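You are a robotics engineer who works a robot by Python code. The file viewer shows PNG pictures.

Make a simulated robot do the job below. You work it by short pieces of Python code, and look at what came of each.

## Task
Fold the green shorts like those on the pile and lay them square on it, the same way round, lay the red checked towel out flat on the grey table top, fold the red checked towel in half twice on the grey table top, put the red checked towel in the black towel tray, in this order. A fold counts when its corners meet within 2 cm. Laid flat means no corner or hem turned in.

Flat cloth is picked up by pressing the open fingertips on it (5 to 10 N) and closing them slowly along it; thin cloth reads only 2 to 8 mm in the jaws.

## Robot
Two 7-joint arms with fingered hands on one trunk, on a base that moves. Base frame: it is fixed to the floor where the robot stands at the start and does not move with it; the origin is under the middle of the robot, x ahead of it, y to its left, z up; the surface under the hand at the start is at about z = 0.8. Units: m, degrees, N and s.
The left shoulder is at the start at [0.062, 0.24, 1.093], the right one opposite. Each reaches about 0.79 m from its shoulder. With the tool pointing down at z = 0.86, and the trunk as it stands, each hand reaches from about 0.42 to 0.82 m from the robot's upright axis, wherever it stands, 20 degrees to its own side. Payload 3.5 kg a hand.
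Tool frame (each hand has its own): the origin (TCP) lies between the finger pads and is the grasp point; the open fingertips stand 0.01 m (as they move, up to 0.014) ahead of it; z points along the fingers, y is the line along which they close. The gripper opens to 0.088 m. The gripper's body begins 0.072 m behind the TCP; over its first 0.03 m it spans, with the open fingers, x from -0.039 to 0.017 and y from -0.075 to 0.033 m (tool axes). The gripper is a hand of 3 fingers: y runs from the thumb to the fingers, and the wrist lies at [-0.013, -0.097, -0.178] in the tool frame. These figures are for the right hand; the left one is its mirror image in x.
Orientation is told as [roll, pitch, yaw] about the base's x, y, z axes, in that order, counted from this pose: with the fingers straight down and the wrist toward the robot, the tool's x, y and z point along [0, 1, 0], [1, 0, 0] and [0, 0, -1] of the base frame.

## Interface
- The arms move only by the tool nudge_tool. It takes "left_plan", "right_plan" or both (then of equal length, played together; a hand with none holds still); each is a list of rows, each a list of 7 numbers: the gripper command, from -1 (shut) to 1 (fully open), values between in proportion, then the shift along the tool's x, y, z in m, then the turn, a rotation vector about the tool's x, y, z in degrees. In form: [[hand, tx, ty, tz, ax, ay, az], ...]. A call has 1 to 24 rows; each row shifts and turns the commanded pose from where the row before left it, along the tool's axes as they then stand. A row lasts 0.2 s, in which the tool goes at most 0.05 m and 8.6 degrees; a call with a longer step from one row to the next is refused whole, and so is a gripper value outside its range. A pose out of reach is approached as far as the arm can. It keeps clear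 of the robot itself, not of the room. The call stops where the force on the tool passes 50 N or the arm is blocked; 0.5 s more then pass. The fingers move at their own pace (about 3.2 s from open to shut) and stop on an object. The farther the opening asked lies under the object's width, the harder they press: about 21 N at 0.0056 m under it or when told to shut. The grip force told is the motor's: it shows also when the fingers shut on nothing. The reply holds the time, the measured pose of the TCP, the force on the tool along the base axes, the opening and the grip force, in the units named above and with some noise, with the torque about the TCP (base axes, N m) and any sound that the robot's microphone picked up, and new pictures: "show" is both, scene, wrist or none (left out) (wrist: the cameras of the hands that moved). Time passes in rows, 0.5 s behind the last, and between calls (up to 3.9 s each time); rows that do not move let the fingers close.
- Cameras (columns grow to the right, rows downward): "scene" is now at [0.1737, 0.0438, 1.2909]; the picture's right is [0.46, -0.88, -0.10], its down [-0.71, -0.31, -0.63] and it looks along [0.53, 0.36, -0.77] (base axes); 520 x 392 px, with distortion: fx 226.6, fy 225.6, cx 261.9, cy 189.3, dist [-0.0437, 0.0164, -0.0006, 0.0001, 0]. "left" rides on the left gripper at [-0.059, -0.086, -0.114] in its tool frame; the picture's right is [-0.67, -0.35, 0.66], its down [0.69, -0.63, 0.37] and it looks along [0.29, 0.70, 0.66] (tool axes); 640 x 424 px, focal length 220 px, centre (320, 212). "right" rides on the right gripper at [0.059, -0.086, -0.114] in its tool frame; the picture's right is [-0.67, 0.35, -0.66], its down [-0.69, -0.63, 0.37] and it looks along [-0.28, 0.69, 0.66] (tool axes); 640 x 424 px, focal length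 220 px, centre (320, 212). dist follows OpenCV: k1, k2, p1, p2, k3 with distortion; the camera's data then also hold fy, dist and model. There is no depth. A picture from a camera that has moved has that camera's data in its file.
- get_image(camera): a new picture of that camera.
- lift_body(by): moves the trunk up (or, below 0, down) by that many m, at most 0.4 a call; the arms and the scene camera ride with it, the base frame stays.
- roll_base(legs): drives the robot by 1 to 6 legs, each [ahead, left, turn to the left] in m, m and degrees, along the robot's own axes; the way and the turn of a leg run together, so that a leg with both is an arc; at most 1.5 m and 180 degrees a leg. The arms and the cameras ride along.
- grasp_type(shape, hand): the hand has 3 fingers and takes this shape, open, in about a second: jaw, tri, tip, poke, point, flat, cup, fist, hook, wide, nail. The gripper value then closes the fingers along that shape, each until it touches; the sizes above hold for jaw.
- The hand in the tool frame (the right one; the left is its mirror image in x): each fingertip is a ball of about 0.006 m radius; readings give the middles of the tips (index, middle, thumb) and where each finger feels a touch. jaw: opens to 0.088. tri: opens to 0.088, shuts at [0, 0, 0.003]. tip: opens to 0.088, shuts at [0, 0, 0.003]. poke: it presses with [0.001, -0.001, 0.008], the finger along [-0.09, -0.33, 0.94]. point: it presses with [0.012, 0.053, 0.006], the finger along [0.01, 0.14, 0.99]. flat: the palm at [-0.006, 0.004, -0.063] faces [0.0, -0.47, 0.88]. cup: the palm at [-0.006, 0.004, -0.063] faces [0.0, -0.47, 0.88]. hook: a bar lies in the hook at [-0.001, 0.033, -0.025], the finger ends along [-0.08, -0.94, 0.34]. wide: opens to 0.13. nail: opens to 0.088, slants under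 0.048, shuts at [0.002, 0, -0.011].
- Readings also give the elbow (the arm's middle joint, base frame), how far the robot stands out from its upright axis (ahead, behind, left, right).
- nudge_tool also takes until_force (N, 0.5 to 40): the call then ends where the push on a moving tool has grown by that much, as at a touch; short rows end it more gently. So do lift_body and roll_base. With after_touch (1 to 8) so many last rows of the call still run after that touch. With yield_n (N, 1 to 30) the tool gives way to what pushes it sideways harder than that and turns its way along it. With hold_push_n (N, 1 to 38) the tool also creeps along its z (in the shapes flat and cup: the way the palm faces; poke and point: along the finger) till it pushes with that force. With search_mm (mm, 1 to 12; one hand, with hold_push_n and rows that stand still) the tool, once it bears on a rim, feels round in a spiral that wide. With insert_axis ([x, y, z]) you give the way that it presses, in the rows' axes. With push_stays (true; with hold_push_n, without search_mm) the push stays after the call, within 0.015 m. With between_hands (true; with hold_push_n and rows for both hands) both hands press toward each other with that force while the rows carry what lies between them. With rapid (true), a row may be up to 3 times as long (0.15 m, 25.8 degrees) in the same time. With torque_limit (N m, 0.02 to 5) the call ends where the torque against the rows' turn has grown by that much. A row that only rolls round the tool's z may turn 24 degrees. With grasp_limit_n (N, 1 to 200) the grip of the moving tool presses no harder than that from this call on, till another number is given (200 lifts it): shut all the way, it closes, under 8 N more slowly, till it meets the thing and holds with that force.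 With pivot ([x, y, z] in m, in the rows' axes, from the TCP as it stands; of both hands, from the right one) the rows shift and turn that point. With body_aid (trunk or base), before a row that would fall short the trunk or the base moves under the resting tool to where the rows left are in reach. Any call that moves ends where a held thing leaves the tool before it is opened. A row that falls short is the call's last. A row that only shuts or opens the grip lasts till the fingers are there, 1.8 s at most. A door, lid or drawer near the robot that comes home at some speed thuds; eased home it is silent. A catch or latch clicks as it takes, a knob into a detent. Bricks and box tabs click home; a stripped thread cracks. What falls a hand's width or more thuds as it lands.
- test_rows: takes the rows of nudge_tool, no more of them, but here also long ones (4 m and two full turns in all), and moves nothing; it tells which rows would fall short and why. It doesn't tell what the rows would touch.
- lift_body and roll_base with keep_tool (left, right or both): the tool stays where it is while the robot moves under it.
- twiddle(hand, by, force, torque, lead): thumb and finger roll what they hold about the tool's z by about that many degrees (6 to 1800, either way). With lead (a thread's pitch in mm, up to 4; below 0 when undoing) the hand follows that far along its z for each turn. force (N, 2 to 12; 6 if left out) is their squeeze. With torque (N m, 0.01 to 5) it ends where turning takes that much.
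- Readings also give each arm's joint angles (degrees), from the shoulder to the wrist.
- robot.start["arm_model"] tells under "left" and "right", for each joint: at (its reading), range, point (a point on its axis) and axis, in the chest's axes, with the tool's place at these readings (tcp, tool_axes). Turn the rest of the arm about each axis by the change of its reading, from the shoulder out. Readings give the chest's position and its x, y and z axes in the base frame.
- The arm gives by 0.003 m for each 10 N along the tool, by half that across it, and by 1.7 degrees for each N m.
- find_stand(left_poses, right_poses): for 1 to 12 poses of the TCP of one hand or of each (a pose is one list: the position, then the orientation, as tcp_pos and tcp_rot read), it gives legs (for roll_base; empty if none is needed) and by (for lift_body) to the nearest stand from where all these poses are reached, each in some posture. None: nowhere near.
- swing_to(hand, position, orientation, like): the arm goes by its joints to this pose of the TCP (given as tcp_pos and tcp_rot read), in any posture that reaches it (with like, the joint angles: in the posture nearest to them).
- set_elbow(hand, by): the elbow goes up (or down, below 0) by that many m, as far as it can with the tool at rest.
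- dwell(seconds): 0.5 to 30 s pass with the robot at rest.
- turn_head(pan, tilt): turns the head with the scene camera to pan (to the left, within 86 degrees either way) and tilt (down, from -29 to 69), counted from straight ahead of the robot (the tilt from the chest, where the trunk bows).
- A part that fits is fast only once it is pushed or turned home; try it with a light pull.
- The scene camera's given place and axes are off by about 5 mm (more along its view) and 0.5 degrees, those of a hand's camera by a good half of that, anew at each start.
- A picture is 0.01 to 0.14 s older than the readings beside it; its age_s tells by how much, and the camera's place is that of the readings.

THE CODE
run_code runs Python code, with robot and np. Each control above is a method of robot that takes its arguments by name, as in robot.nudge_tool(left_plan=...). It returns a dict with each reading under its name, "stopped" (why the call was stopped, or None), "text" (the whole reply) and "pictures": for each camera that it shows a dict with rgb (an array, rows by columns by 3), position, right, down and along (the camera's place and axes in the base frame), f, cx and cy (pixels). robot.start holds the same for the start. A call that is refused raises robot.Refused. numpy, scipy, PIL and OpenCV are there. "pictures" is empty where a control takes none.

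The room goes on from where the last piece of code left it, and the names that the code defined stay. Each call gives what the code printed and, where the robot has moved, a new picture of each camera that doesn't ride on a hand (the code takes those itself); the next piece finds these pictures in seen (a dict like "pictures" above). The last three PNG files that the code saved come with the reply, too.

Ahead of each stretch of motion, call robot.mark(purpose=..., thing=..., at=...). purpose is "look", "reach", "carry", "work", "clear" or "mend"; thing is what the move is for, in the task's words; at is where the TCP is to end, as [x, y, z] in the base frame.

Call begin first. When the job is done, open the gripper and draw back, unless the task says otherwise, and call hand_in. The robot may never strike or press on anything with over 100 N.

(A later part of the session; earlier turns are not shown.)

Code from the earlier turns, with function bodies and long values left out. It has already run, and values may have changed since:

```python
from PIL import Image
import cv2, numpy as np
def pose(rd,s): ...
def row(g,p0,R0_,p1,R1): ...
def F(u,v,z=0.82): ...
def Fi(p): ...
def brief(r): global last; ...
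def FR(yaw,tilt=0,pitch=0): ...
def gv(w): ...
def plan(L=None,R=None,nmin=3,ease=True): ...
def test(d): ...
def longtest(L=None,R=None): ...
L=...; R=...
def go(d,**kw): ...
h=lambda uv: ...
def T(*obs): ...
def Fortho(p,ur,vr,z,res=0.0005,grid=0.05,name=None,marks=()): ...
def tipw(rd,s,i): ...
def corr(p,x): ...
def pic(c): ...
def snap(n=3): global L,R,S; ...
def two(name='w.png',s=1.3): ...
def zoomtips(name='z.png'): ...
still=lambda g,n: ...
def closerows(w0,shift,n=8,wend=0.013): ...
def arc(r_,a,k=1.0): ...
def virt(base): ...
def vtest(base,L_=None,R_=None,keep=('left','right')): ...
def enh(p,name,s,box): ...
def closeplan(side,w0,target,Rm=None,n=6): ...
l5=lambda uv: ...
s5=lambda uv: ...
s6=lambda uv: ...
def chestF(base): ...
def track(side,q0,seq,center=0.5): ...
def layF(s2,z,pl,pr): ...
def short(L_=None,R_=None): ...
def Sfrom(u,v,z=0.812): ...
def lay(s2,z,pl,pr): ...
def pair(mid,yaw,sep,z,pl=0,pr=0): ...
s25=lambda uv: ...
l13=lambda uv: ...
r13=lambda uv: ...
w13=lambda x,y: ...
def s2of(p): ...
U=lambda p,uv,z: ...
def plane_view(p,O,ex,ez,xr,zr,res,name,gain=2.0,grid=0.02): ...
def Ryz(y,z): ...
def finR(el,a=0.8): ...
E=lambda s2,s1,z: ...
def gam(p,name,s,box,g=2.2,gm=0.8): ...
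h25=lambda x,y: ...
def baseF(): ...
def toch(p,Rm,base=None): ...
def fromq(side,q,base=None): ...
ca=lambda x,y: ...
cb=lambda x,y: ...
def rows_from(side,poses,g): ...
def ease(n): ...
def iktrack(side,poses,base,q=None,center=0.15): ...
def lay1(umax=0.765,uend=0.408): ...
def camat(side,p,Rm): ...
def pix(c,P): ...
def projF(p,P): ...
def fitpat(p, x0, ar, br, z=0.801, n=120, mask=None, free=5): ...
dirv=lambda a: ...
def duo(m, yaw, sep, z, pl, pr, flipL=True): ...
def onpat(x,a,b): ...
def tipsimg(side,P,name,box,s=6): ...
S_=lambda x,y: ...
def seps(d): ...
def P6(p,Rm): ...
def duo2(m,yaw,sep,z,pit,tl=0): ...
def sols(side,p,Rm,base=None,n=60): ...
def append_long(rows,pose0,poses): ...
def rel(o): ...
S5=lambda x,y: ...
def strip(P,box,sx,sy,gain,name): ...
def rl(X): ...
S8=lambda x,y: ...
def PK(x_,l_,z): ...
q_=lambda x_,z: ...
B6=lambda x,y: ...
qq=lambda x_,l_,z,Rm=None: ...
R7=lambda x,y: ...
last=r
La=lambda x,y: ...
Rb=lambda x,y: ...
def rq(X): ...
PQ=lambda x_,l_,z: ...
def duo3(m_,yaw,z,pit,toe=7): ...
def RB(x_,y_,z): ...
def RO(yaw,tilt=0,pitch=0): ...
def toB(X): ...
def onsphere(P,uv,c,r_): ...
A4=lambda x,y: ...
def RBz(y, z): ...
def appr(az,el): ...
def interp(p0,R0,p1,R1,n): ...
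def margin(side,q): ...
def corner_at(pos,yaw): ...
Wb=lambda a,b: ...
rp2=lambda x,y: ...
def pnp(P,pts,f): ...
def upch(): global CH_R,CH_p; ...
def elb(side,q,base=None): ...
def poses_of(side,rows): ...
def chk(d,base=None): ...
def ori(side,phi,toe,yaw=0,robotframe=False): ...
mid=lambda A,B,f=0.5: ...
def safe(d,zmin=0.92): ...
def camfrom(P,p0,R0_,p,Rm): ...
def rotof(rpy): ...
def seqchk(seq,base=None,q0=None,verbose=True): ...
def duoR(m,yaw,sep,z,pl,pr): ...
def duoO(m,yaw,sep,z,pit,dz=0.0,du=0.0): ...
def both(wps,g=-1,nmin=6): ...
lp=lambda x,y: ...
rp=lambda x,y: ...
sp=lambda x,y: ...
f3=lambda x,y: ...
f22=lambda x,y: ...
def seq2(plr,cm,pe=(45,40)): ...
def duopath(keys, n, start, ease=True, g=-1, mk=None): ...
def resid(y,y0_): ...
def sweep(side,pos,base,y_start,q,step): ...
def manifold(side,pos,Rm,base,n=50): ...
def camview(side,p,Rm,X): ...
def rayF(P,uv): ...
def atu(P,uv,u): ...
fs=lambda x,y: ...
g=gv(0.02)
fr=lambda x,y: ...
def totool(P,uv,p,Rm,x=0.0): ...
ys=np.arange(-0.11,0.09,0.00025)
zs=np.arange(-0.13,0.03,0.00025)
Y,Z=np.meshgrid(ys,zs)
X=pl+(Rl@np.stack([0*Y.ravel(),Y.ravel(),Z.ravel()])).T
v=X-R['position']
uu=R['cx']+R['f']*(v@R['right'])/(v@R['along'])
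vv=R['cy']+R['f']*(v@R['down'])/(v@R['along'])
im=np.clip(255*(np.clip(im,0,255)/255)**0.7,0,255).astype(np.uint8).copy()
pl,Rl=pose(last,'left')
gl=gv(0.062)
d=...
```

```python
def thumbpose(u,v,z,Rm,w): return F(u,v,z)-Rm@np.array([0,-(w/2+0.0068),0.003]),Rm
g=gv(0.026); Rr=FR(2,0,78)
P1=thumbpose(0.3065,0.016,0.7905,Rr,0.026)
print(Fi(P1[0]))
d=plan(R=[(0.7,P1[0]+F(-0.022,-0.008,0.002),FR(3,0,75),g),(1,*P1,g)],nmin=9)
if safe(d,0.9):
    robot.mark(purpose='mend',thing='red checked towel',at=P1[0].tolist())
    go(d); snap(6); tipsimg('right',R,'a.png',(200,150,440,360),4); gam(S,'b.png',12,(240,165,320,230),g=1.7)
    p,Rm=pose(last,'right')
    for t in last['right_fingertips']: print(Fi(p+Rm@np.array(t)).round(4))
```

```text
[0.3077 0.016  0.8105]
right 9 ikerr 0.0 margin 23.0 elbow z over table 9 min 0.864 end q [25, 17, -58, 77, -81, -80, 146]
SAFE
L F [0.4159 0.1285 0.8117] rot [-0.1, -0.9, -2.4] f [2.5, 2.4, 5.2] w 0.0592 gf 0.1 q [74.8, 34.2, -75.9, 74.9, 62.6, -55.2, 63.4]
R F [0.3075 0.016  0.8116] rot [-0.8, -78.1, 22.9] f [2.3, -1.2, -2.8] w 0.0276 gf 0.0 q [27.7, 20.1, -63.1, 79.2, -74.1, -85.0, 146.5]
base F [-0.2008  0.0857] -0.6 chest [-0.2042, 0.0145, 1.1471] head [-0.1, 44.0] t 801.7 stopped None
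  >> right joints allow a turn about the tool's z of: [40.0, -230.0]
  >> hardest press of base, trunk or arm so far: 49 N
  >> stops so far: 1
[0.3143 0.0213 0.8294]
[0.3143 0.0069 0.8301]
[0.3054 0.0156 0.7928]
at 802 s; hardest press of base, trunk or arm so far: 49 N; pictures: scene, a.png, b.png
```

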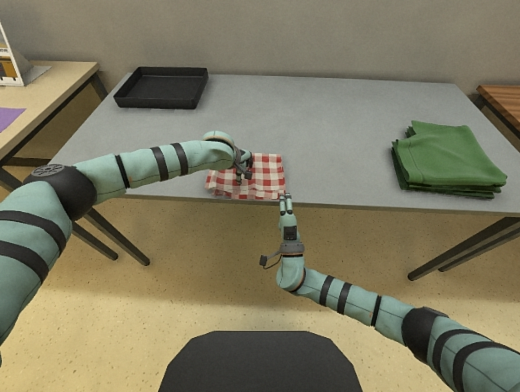

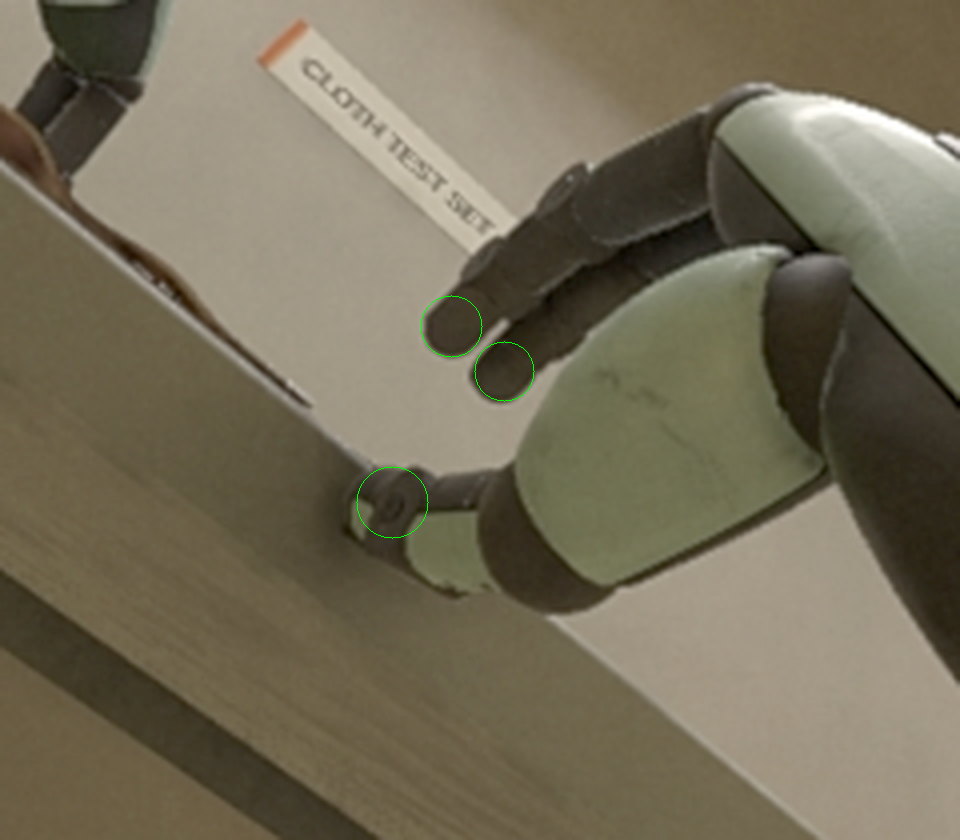

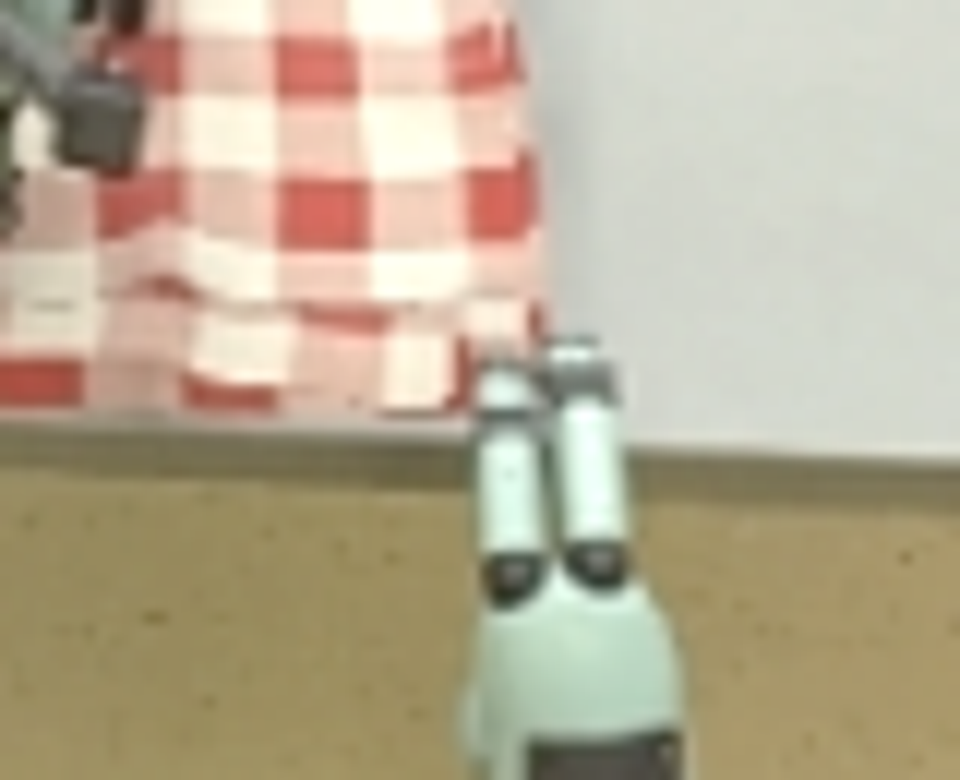

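```python
pr,Rr=pose(last,'right')
go({'right_plan':[row(g,pr,Rr,pr+F(0.001,0.0015,-0.003),Rr)]})
z0=pose(last,'left')[0][2]
d=plan(L=[(1,F(0.372,0.133,z0),FR(-19,0,0.8),gl)],nmin=8)
if safe(d,0.9):
    go(d,hold_push_n=5); snap(6)
    tipsimg('right',R,'a.png',(180,130,420,340),4); gam(S,'b.png',9,(200,160,320,235),g=1.7)
    p,Rm=pose(last,'right')
    for t in last['right_fingertips']: print(Fi(p+Rm@np.array(t)).round(4))
```

```text
L F [0.4158 0.1286 0.812 ] rot [-0.1, -0.8, -2.3] f [2.6, 2.4, 6.3] w 0.063 gf 0.0 q [74.9, 34.1, -75.9, 74.8, 62.9, -55.4, 63.4]
R F [0.3081 0.018  0.8082] rot [-0.8, -78.1, 22.8] f [2.8, -1.5, -0.9] w 0.0276 gf 0.0 q [27.9, 19.4, -63.2, 77.9, -74.4, -85.2, 147.3]
base F [-0.2008  0.0857] -0.6 chest [-0.2043, 0.0145, 1.1471] head [-0.1, 44.0] t 802.4 stopped None
  >> right joints allow a turn about the tool's z of: [30.0, -230.0]
  >> hardest press of base, trunk or arm so far: 49 N
  >> stops so far: 1
left 8 ikerr 0.0 margin 57.0 elbow z over table 9 min 1.049 end q [70, 37, -72, 87, 57, -65, 76]
SAFE
L F [0.3726 0.1332 0.8121] rot [-0.2, -1.3, 0.7] f [2.0, 3.8, 6.5] w 0.0352 gf 0.1 q [71.4, 38.6, -75.1, 88.8, 56.3, -64.0, 78.2]
R F [0.3082 0.0179 0.8082] rot [-0.8, -78.1, 22.8] f [2.9, -1.7, -1.4] w 0.0276 gf 0.2 q [27.9, 19.4, -63.2, 77.9, -74.4, -85.2, 147.3]
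base F [-0.2008  0.0857] -0.6 chest [-0.2042, 0.0145, 1.1471] head [-0.1, 44.0] t 804.5 stopped None
  >> left joints allow a turn about the tool's z of: [30.0, -90.0]
  >> hardest press of base, trunk or arm so far: 49 N
  >> stops so far: 1
[0.315  0.0232 0.826 ]
[0.315  0.0088 0.8267]
[0.3061 0.0174 0.7894]
at 804 s; hardest press of base, trunk or arm so far: 49 N; pictures: scene, a.png, b.png
```

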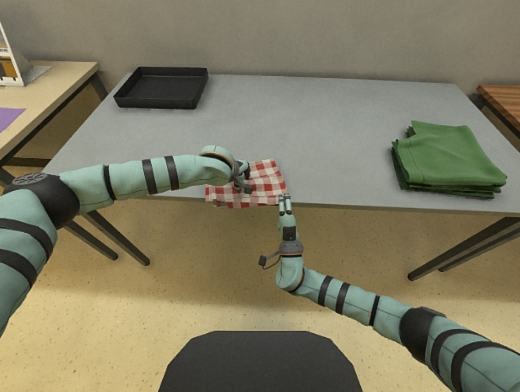

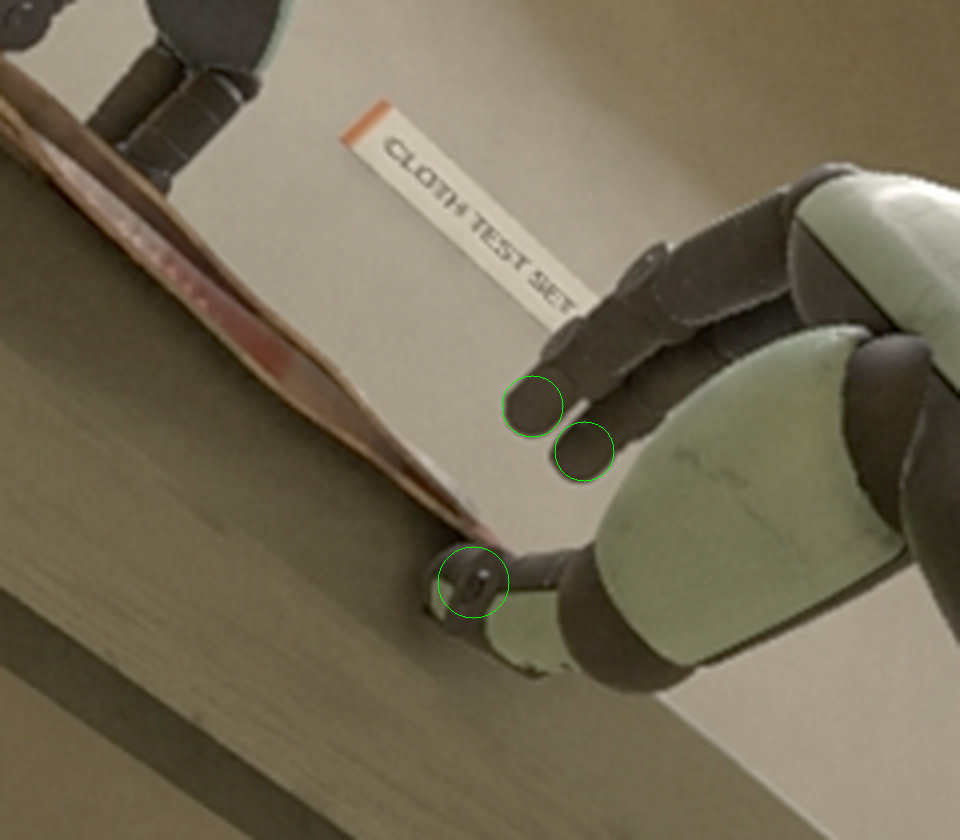

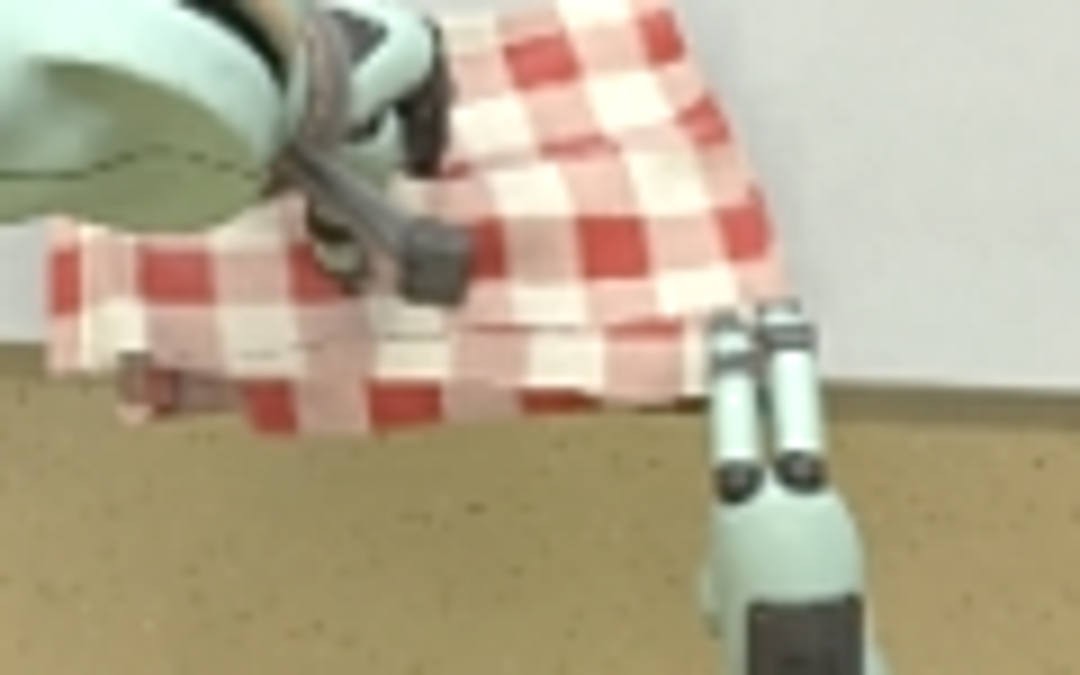

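```python
pr,Rr=pose(last,'right')
go({'right_plan':[row(g,pr,Rr,pr+F(0,0,-0.011),Rr)]})
z0=pose(last,'left')[0][2]
d=plan(L=[(1,F(0.370,0.128,z0),FR(-29,0,0.8),gv(0.06))],nmin=7)
if safe(d,0.9):
    go(d,hold_push_n=4); snap(6)
    tipsimg('right',R,'a.png',(180,110,420,320),4); Fortho(S,(0.24,0.54),(-0.06,0.30),0.803,res=0.0004,name='c.png',grid=0.02)
```

```text
L F [0.3723 0.133  0.8122] rot [-0.2, -1.2, 0.7] f [1.4, 3.4, 4.7] w 0.0348 gf 0.9 q [71.4, 38.6, -75.1, 89.0, 56.3, -64.1, 78.3]
R F [0.3086 0.018  0.7971] rot [-0.8, -78.1, 22.9] f [1.1, -0.9, -2.1] w 0.0276 gf 0.0 q [27.8, 18.2, -63.3, 74.6, -75.4, -86.0, 149.9]
base F [-0.2008  0.0857] -0.6 chest [-0.2041, 0.0146, 1.1471] head [-0.1, 44.0] t 805.2 stopped None
  >> right joints allow a turn about the tool's z of: [30.0, -230.0]
  >> hardest press of base, trunk or arm so far: 49 N
  >> stops so far: 1
left 7 ikerr 0.0 margin 57.0 elbow z over table 9 min 1.053 end q [70, 39, -74, 86, 61, -57, 61]
SAFE
L F [0.3695 0.1279 0.8121] rot [0.0, -0.6, -8.9] f [0.7, 5.1, 3.0] w 0.038 gf 1.8 q [72.4, 39.5, -76.3, 87.7, 60.6, -56.6, 64.3]
R F [0.3085 0.0183 0.7971] rot [-0.8, -78.1, 22.8] f [1.5, -1.0, -2.3] w 0.0276 gf 0.0 q [27.8, 18.2, -63.2, 74.6, -75.4, -85.9, 149.8]
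base F [-0.2008  0.0857] -0.6 chest [-0.2042, 0.0147, 1.1471] head [-0.1, 44.0] t 807.1 stopped None
  >> left joints allow a turn about the tool's z of: [90.0, -100.0]
  >> hardest press of base, trunk or arm so far: 49 N
  >> stops so far: 1
at 807 s; hardest press of base, trunk or arm so far: 49 N; pictures: scene, a.png, c.png
```

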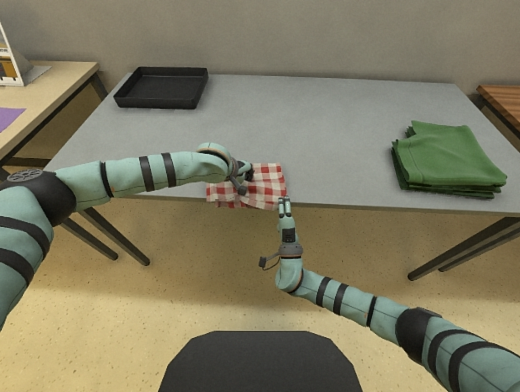

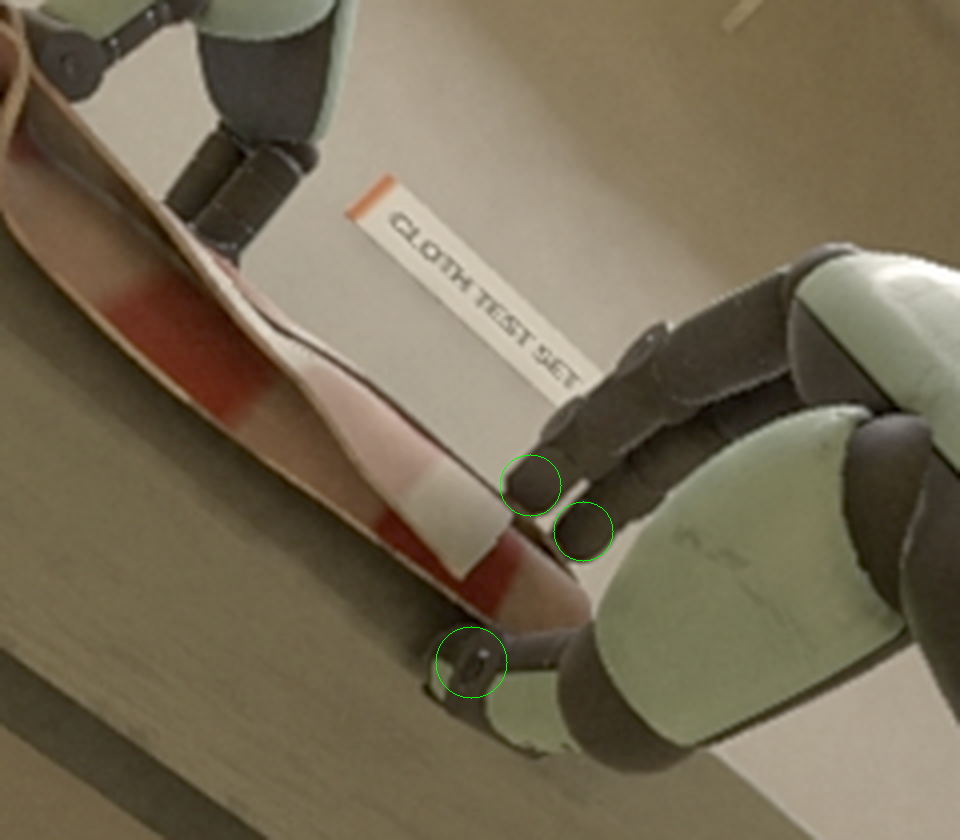

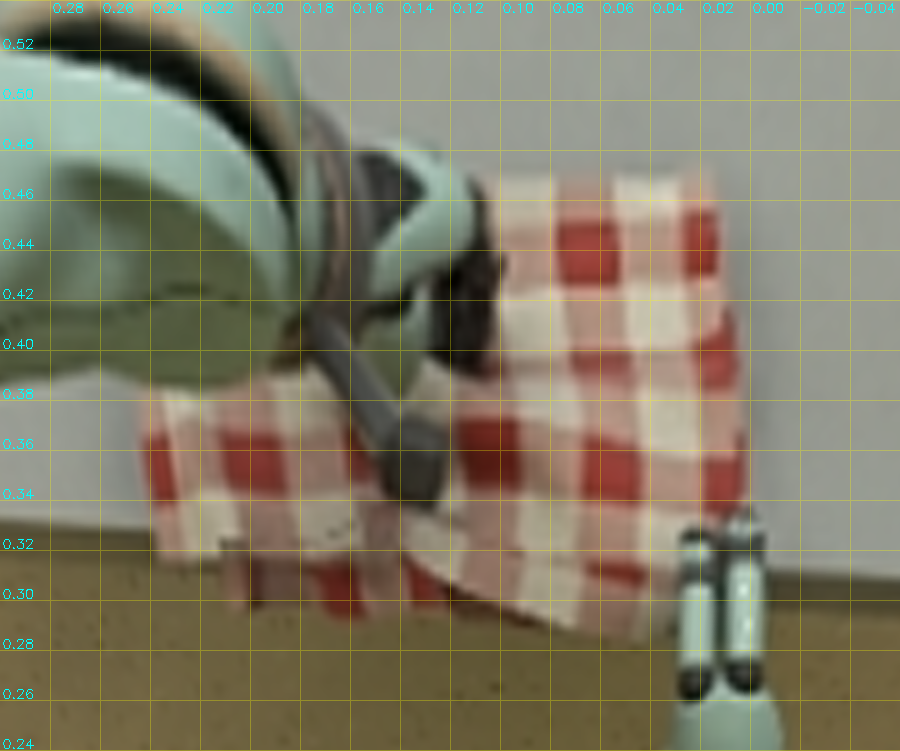

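```python
fr=lambda x,y:(180+x/4-.38,110+y/4-.38)
for nm,q in [('T2 corner',(462,578)),('T2 hem in',(512,520)),('B2 a9 edge',(495,618)),('B2 a9 in',(522,560)),('B2 a8 edge',(375,525)),('B2 hem',(590,605)),('T1 edge',(545,530))]:
    print(nm,[atu(R,fr(*q),u) for u in (0.285,0.295,0.305,0.315)])
p,Rm=pose(last,'right')
for t in last['right_fingertips']: print(Fi(p+Rm@np.array(t)).round(4))
gam(S,'b.png',20,(258,180,306,218),g=1.7); gam(L,'a.png',1.5,(0,0,640,424),g=1.6,gm=1.0)
```

```text
T2 corner [array([0.285 , 0.0346, 0.7797]), array([0.295 , 0.0312, 0.7837]), array([0.305 , 0.0278, 0.7876]), array([0.315 , 0.0245, 0.7916])]
T2 hem in [array([0.285 , 0.0332, 0.7917]), array([0.295 , 0.0297, 0.7967]), array([0.305 , 0.0263, 0.8017]), array([0.315 , 0.0228, 0.8067])]
B2 a9 edge [array([0.285 , 0.0271, 0.7785]), array([0.295 , 0.0231, 0.7823]), array([0.305 , 0.019 , 0.7862]), array([0.315, 0.015, 0.79 ])]
B2 a9 in [array([0.285 , 0.0284, 0.788 ]), array([0.295 , 0.0245, 0.7927]), array([0.305 , 0.0206, 0.7973]), array([0.315 , 0.0167, 0.802 ])]
B2 a8 edge [array([0.285 , 0.0491, 0.7772]), array([0.295 , 0.047 , 0.7809]), array([0.305 , 0.0449, 0.7846]), array([0.315 , 0.0428, 0.7884])]
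B2 hem [array([0.285 , 0.0151, 0.7901]), array([0.295 , 0.01  , 0.7949]), array([0.305 , 0.0049, 0.7998]), array([ 0.315 , -0.0002,  0.8046])]
T1 edge [array([0.285 , 0.0279, 0.7942]), array([0.295 , 0.024 , 0.7994]), array([0.305 , 0.02  , 0.8047]), array([0.315 , 0.0161, 0.8099])]
[0.3154 0.0236 0.8149]
[0.3153 0.0092 0.8156]
[0.3064 0.0178 0.7783]
at 807 s; hardest press of base, trunk or arm so far: 49 N; pictures: b.png, a.png
```

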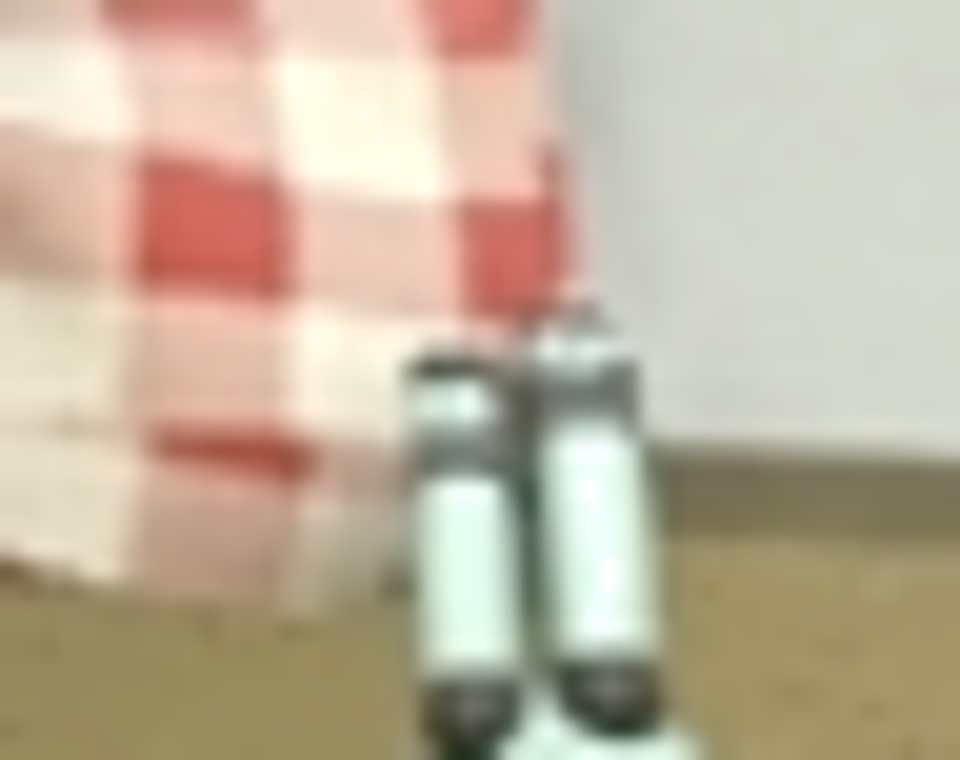

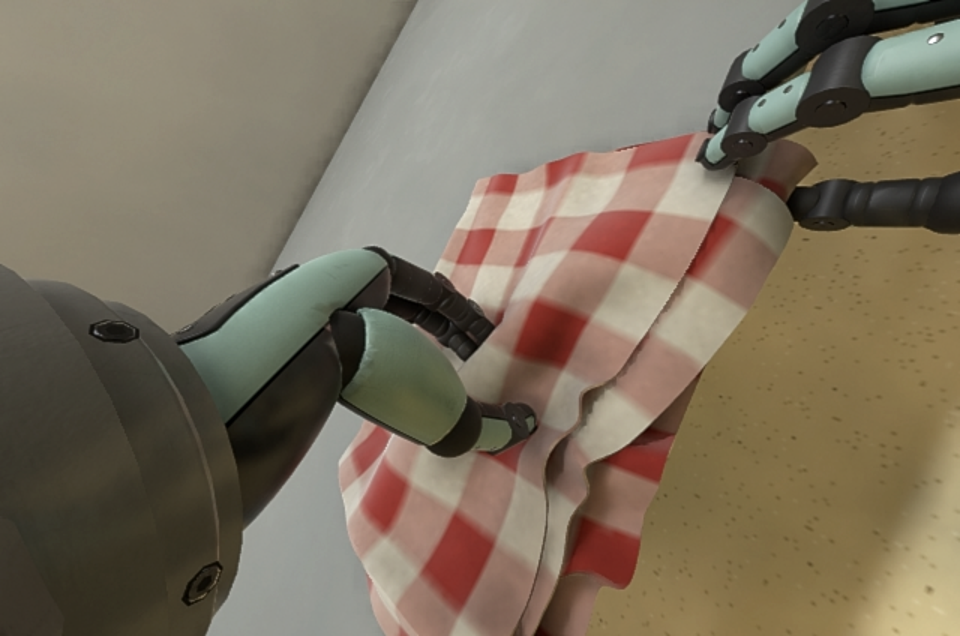

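```python
gam(L,'a.png',9,(450,70,570,170),g=1.8,gm=1.0)
for nm,l,r_ in [('T2 corner',(790,205),(462,578)),('B2 a9 edge',(797,188),(495,618))]:
    print(nm,T((L,(l[0]/1.5,l[1]/1.5)),(R,fr(*r_))))
for nm,l in [('B2 corner',(817,163)),('T1 corner',(745,140)),('T1 edge',(735,178)),('table edge',(718,100))]:
    print(nm,[U(L,(l[0]/1.5,l[1]/1.5),z) for z in (0.785,0.799,0.806)])
```

```text
T2 corner (array([0.298 , 0.0279, 0.7864]), [0.0025, 0.0025])
B2 a9 edge (array([0.2982, 0.0196, 0.7851]), [0.0023, 0.0023])
B2 corner [array([0.2945, 0.0067, 0.785 ]), array([0.2918, 0.0181, 0.799 ]), array([0.2904, 0.0238, 0.806 ])]
T1 corner [array([ 0.3205, -0.0086,  0.785 ]), array([0.3152, 0.0043, 0.799 ]), array([0.3125, 0.0107, 0.806 ])]
T1 edge [array([0.3184, 0.0104, 0.785 ]), array([0.3132, 0.0214, 0.799 ]), array([0.3107, 0.0269, 0.806 ])]
table edge [array([ 0.3387, -0.0347,  0.785 ]), array([ 0.3315, -0.0192,  0.799 ]), array([ 0.3279, -0.0114,  0.806 ])]
at 807 s; hardest press of base, trunk or arm so far: 49 N; pictures: a.png
```

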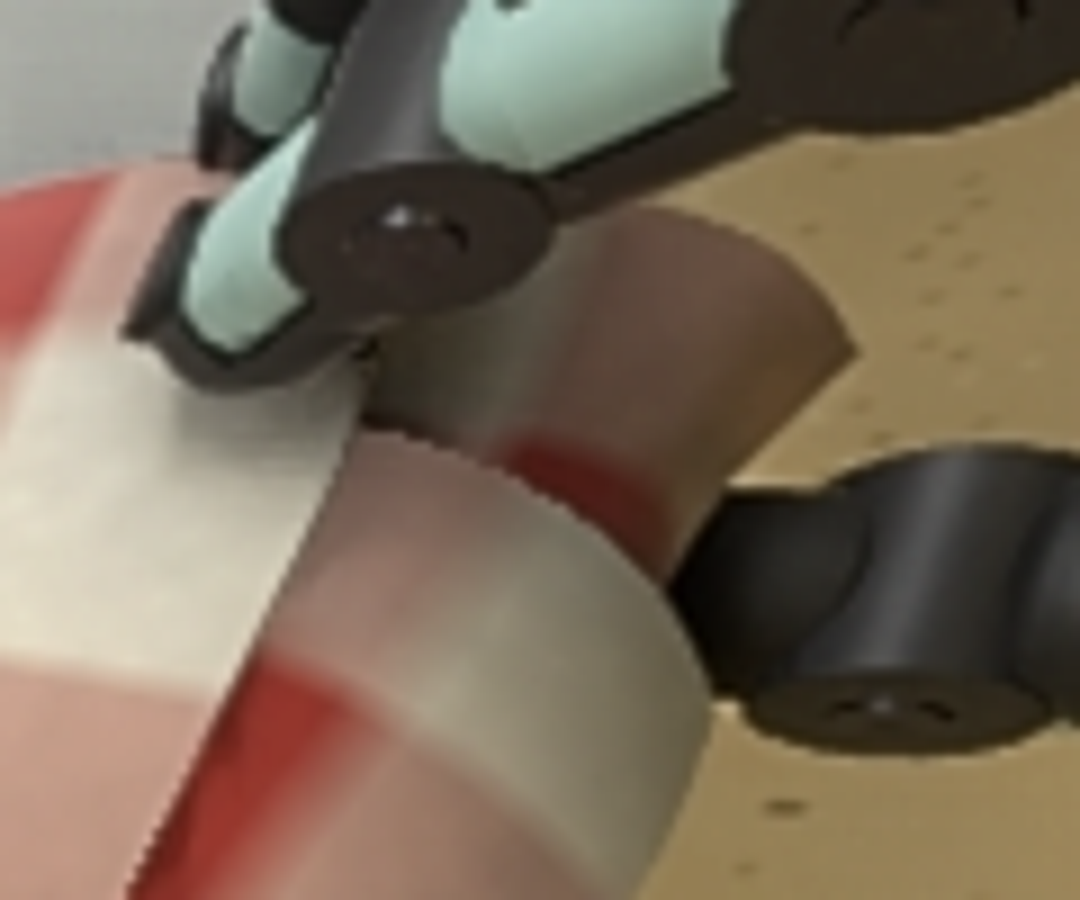

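```python
pl,Rl=pose(last,'left'); pr,Rr=pose(last,'right'); g=gv(0.06)
RL=FR(-12,0,25); RR=FR(8,0,25)
PL=thumbpose(0.43,0.185,0.845,RL,0.06); PR=thumbpose(0.425,0.05,0.845,RR,0.06)
d=plan(L=[(0.3,pl+[0,0,0.035],Rl,g),(0.6,F(0.40,0.16,0.862),FR(-20,0,12),g),(1,*PL,g)],
       R=[(0.3,F(0.262,0.016,0.795),FR(2,0,76),gv(0.03)),(0.6,F(0.29,0.025,0.875),FR(4,0,55),g),(1,*PR,g)],nmin=13)
if safe(d,0.9):
    robot.mark(purpose='mend',thing='red checked towel',at=PL[0].tolist())
    go(d); snap(6)
    gam(L,'a.png',1.5,(0,0,640,424),g=1.6,gm=1.0); gam(R,'b.png',1.5,(0,0,640,424),g=1.6,gm=1.0); Fortho(S,(0.24,0.56),(-0.06,0.30),0.803,res=0.0004,name='c.png',grid=0.02)
```

```text
left 13 ikerr 0.0 margin 50.0 elbow z over table 9 min 1.023 end q [62, 39, -61, 84, 24, -53, 83]
right 13 ikerr 0.0 margin 23.0 elbow z over table 9 min 0.861 end q [54, 15, -39, 76, 14, -64, 68]
SAFE
L F [0.369  0.1285 0.8349] rot [0.1, -0.7, -8.9] f [0.4, 1.6, -0.9] w 0.0538 gf 0.0 q [74.3, 41.2, -75.5, 90.4, 63.3, -59.2, 65.1]
R F [0.2696 0.0153 0.795 ] rot [-0.4, -76.7, 22.5] f [3.5, -0.1, -2.3] w 0.031 gf 0.1 q [22.7, 20.6, -64.5, 82.3, -75.8, -86.9, 146.1]
base F [-0.2008  0.0857] -0.6 chest [-0.204, 0.0146, 1.1471] head [-0.1, 44.0] t 808.3 stopped stopped in row 4 (left hand): the held thing left the tool; the commanded pose is now the measured one
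  >> left joints allow a turn about the tool's z of: [90.0, -90.0]
  >> right joints allow a turn about the tool's z of: [30.0, -260.0]
  >> hardest press of base, trunk or arm so far: 49 N
  >> stops so far: 1
  >> stopped in row 4 (left hand): the held thing left the tool; the commanded pose is now the measured one
at 808 s; hardest press of base, trunk or arm so far: 49 N; pictures: scene, a.png, b.png, c.png
```

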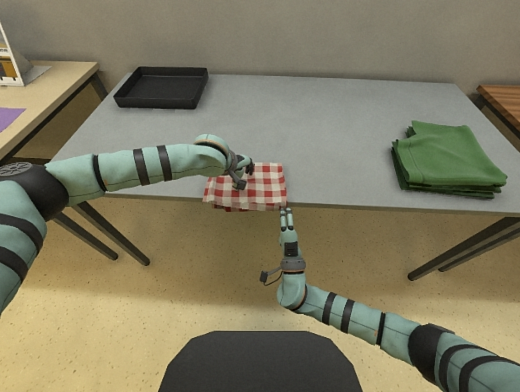

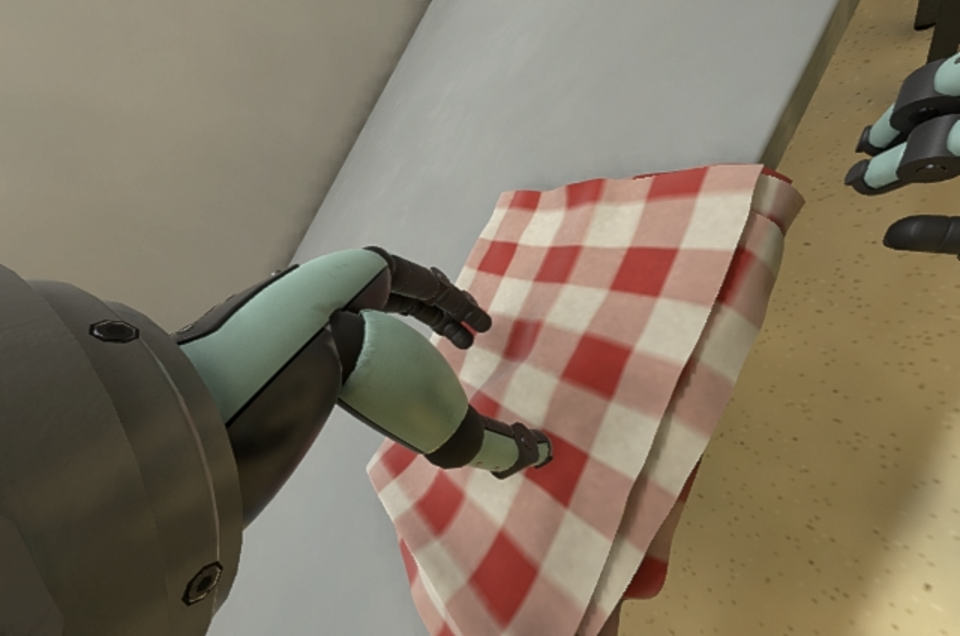

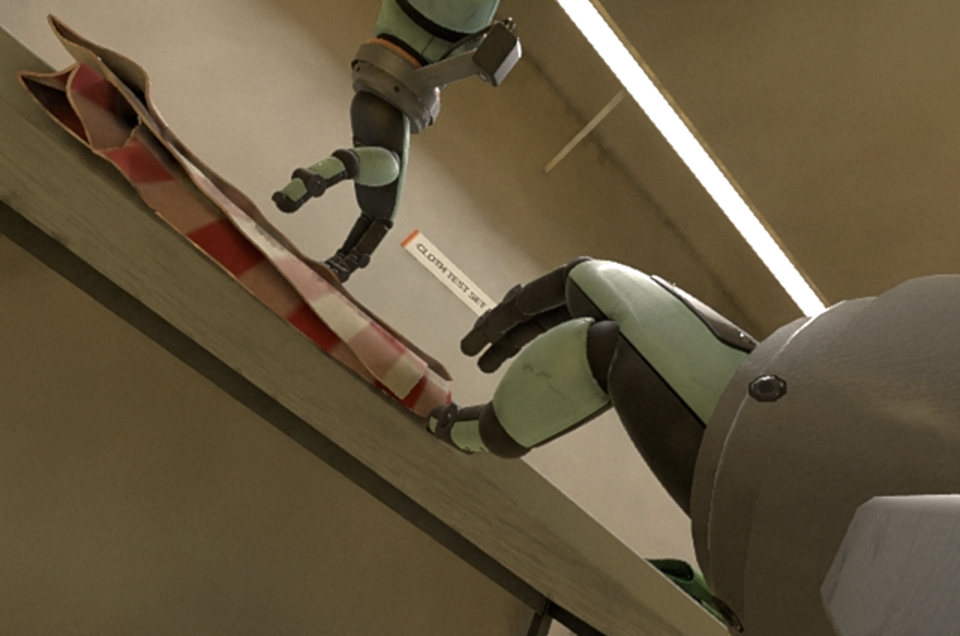

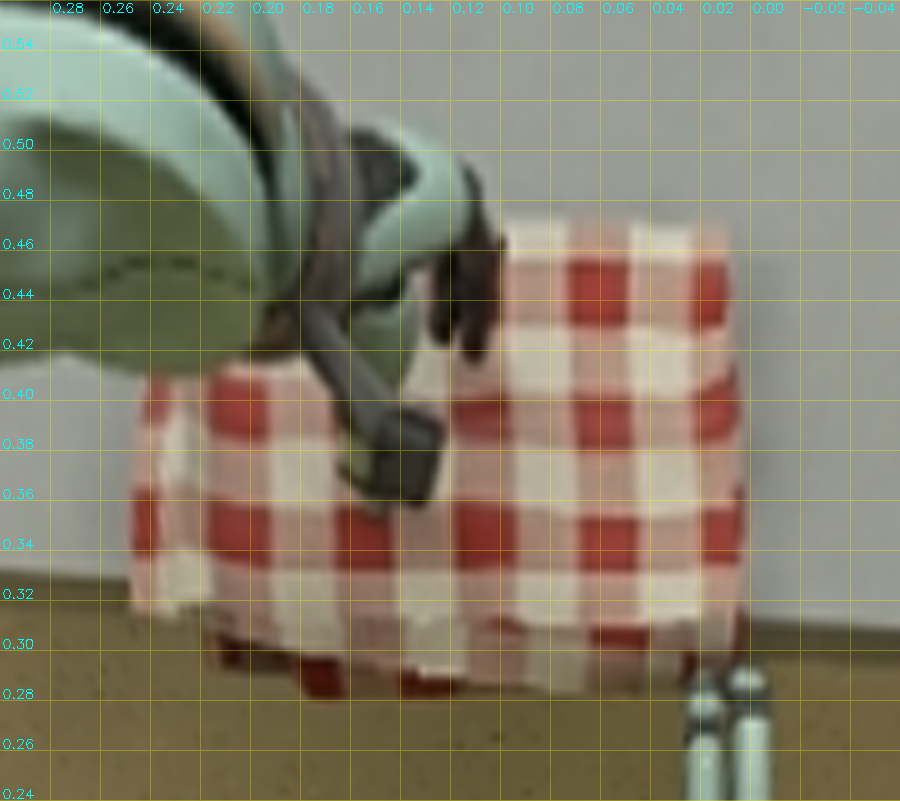

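```python
snap(4)
Fortho(S,(0.24,0.60),(-0.08,0.36),0.803,res=0.0005,grid=0.05,name='a.png')
gam(L,'b.png',2,(0,0,640,424),1.6)
gam(R,'c.png',2,(0,0,640,424),1.6)
brief(last)
```

```text
L F [0.369  0.1285 0.8349] rot [0.1, -0.7, -8.9] f [0.4, 1.6, -0.9] w 0.0538 gf 0.0 q [74.3, 41.2, -75.5, 90.4, 63.3, -59.2, 65.1]
R F [0.2696 0.0153 0.795 ] rot [-0.4, -76.7, 22.5] f [3.5, -0.1, -2.3] w 0.031 gf 0.1 q [22.7, 20.6, -64.5, 82.3, -75.8, -86.9, 146.1]
base F [-0.2008  0.0857] -0.6 chest [-0.204, 0.0146, 1.1471] head [-0.1, 44.0] t 808.3 stopped stopped in row 4 (left hand): the held thing left the tool; the commanded pose is now the measured one
  >> left joints allow a turn about the tool's z of: [90.0, -90.0]
  >> right joints allow a turn about the tool's z of: [30.0, -260.0]
  >> hardest press of base, trunk or arm so far: 49 N
  >> stops so far: 1
  >> stopped in row 4 (left hand): the held thing left the tool; the commanded pose is now the measured one
at 808 s; hardest press of base, trunk or arm so far: 49 N; pictures: a.png, b.png, c.png
```

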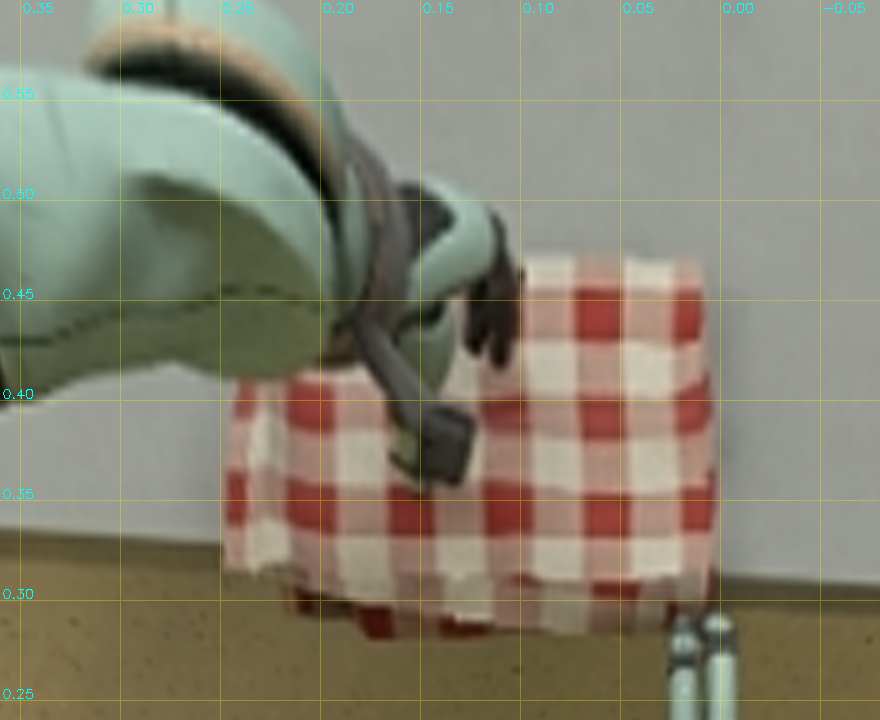

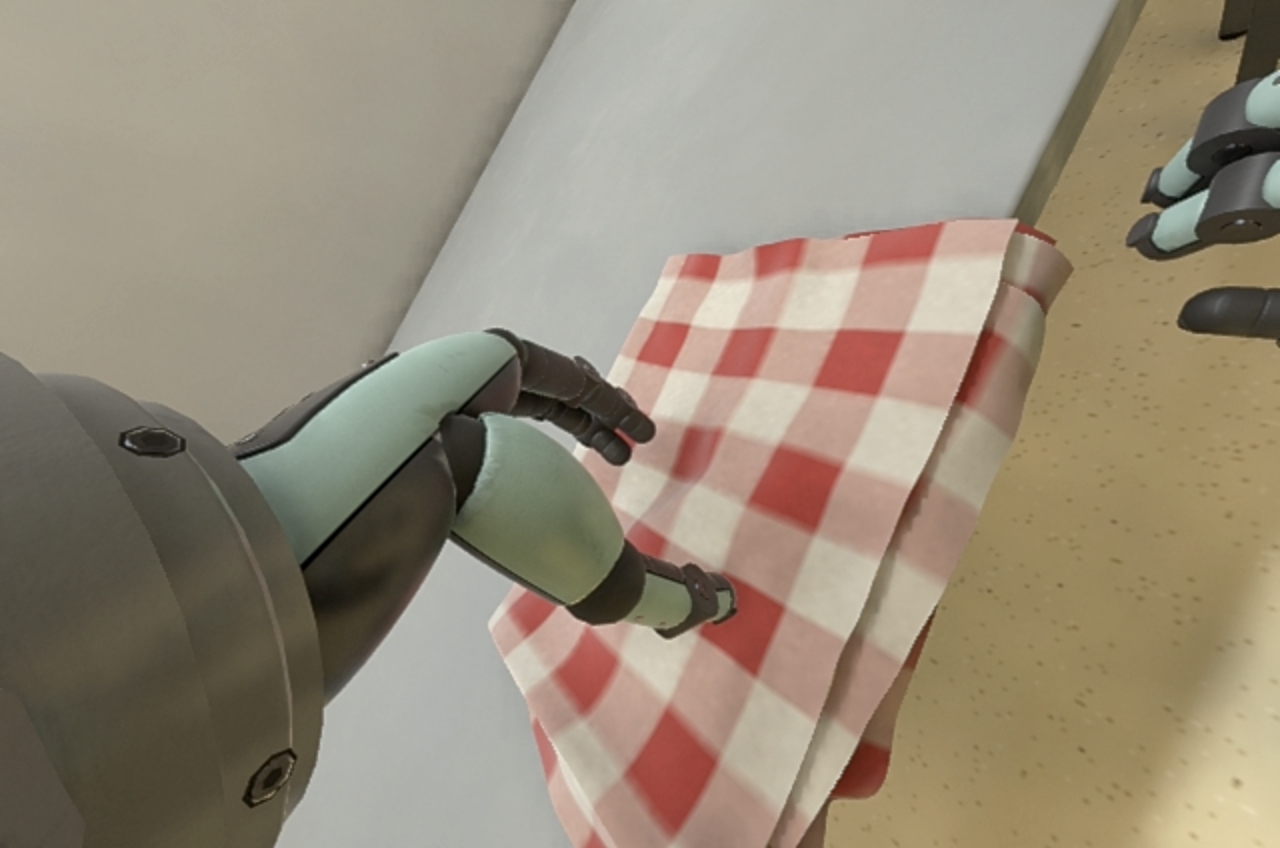

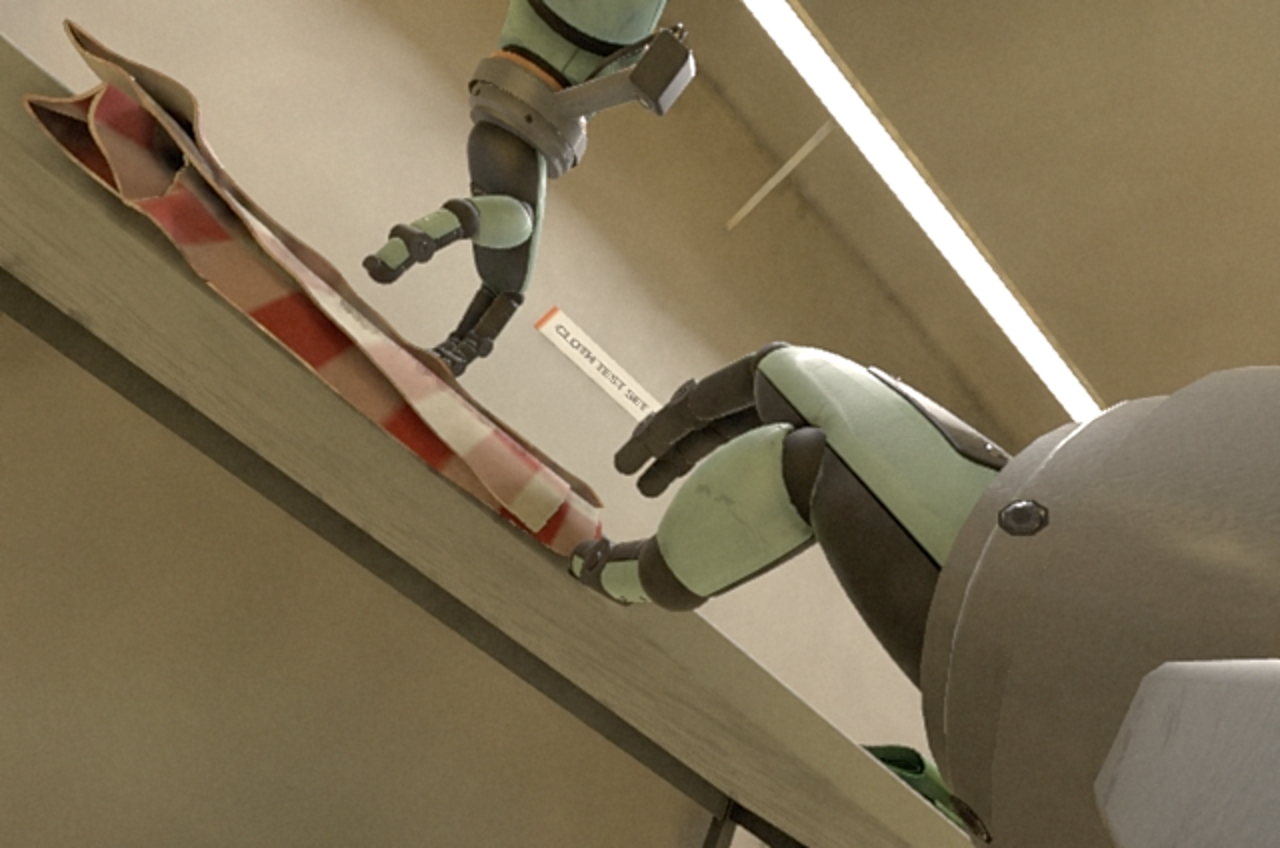

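```python
RL=FR(-12,0,25); RR=FR(8,0,25); w=0.06
pl=thumbpose(0.43,0.185,0.822,RL,w); pr=thumbpose(0.425,0.05,0.822,RR,w)
plh=thumbpose(0.425,0.18,0.842,RL,w); prh=thumbpose(0.41,0.048,0.850,RR,w)
d=plan(L=[(0.8,*plh,gv(w)),(1,*pl,gv(w))],R=[(0.35,F(0.29,0.025,0.875),FR(4,0,55),gv(0.045)),(0.8,*prh,gv(w)),(1,*pr,gv(w))],nmin=10)
if safe(d,0.9):
    robot.mark(purpose='mend',thing='red checked towel',at=list(map(float,pr[0])))
    r=go(d)
    snap(3)
    gam(L,'b.png',2,(0,0,640,424),1.6); gam(R,'c.png',2,(0,0,640,424),1.6)
```

```text
left 12 ikerr 0.0 margin 56.0 elbow z over table 9 min 1.01 end q [60, 37, -61, 81, 20, -50, 82]
right 12 ikerr 0.0 margin 32.0 elbow z over table 9 min 0.867 end q [54, 16, -43, 73, 12, -60, 71]
SAFE
L F [0.4618 0.1774 0.8398] rot [-0.3, -24.9, 7.7] f [-0.2, 2.4, -1.7] w 0.058 gf 0.1 q [61.6, 38.8, -64.0, 82.7, 20.4, -51.1, 86.2]
R F [0.4571 0.0548 0.8407] rot [-0.2, -25.0, 27.9] f [0.6, -2.1, -0.3] w 0.0574 gf 0.1 q [55.2, 18.7, -46.9, 75.7, 13.3, -62.1, 75.7]
base F [-0.2008  0.0857] -0.6 chest [-0.2029, 0.0155, 1.147] head [-0.1, 44.0] t 811.9 stopped None
  >> left joints allow a turn about the tool's z of: [110.0, -110.0]
  >> right joints allow a turn about the tool's z of: [90.0, -50.0]
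  >> hardest press of base, trunk or arm so far: 49 N
  >> stops so far: 1
at 812 s; hardest press of base, trunk or arm so far: 49 N; pictures: scene, b.png, c.png
```

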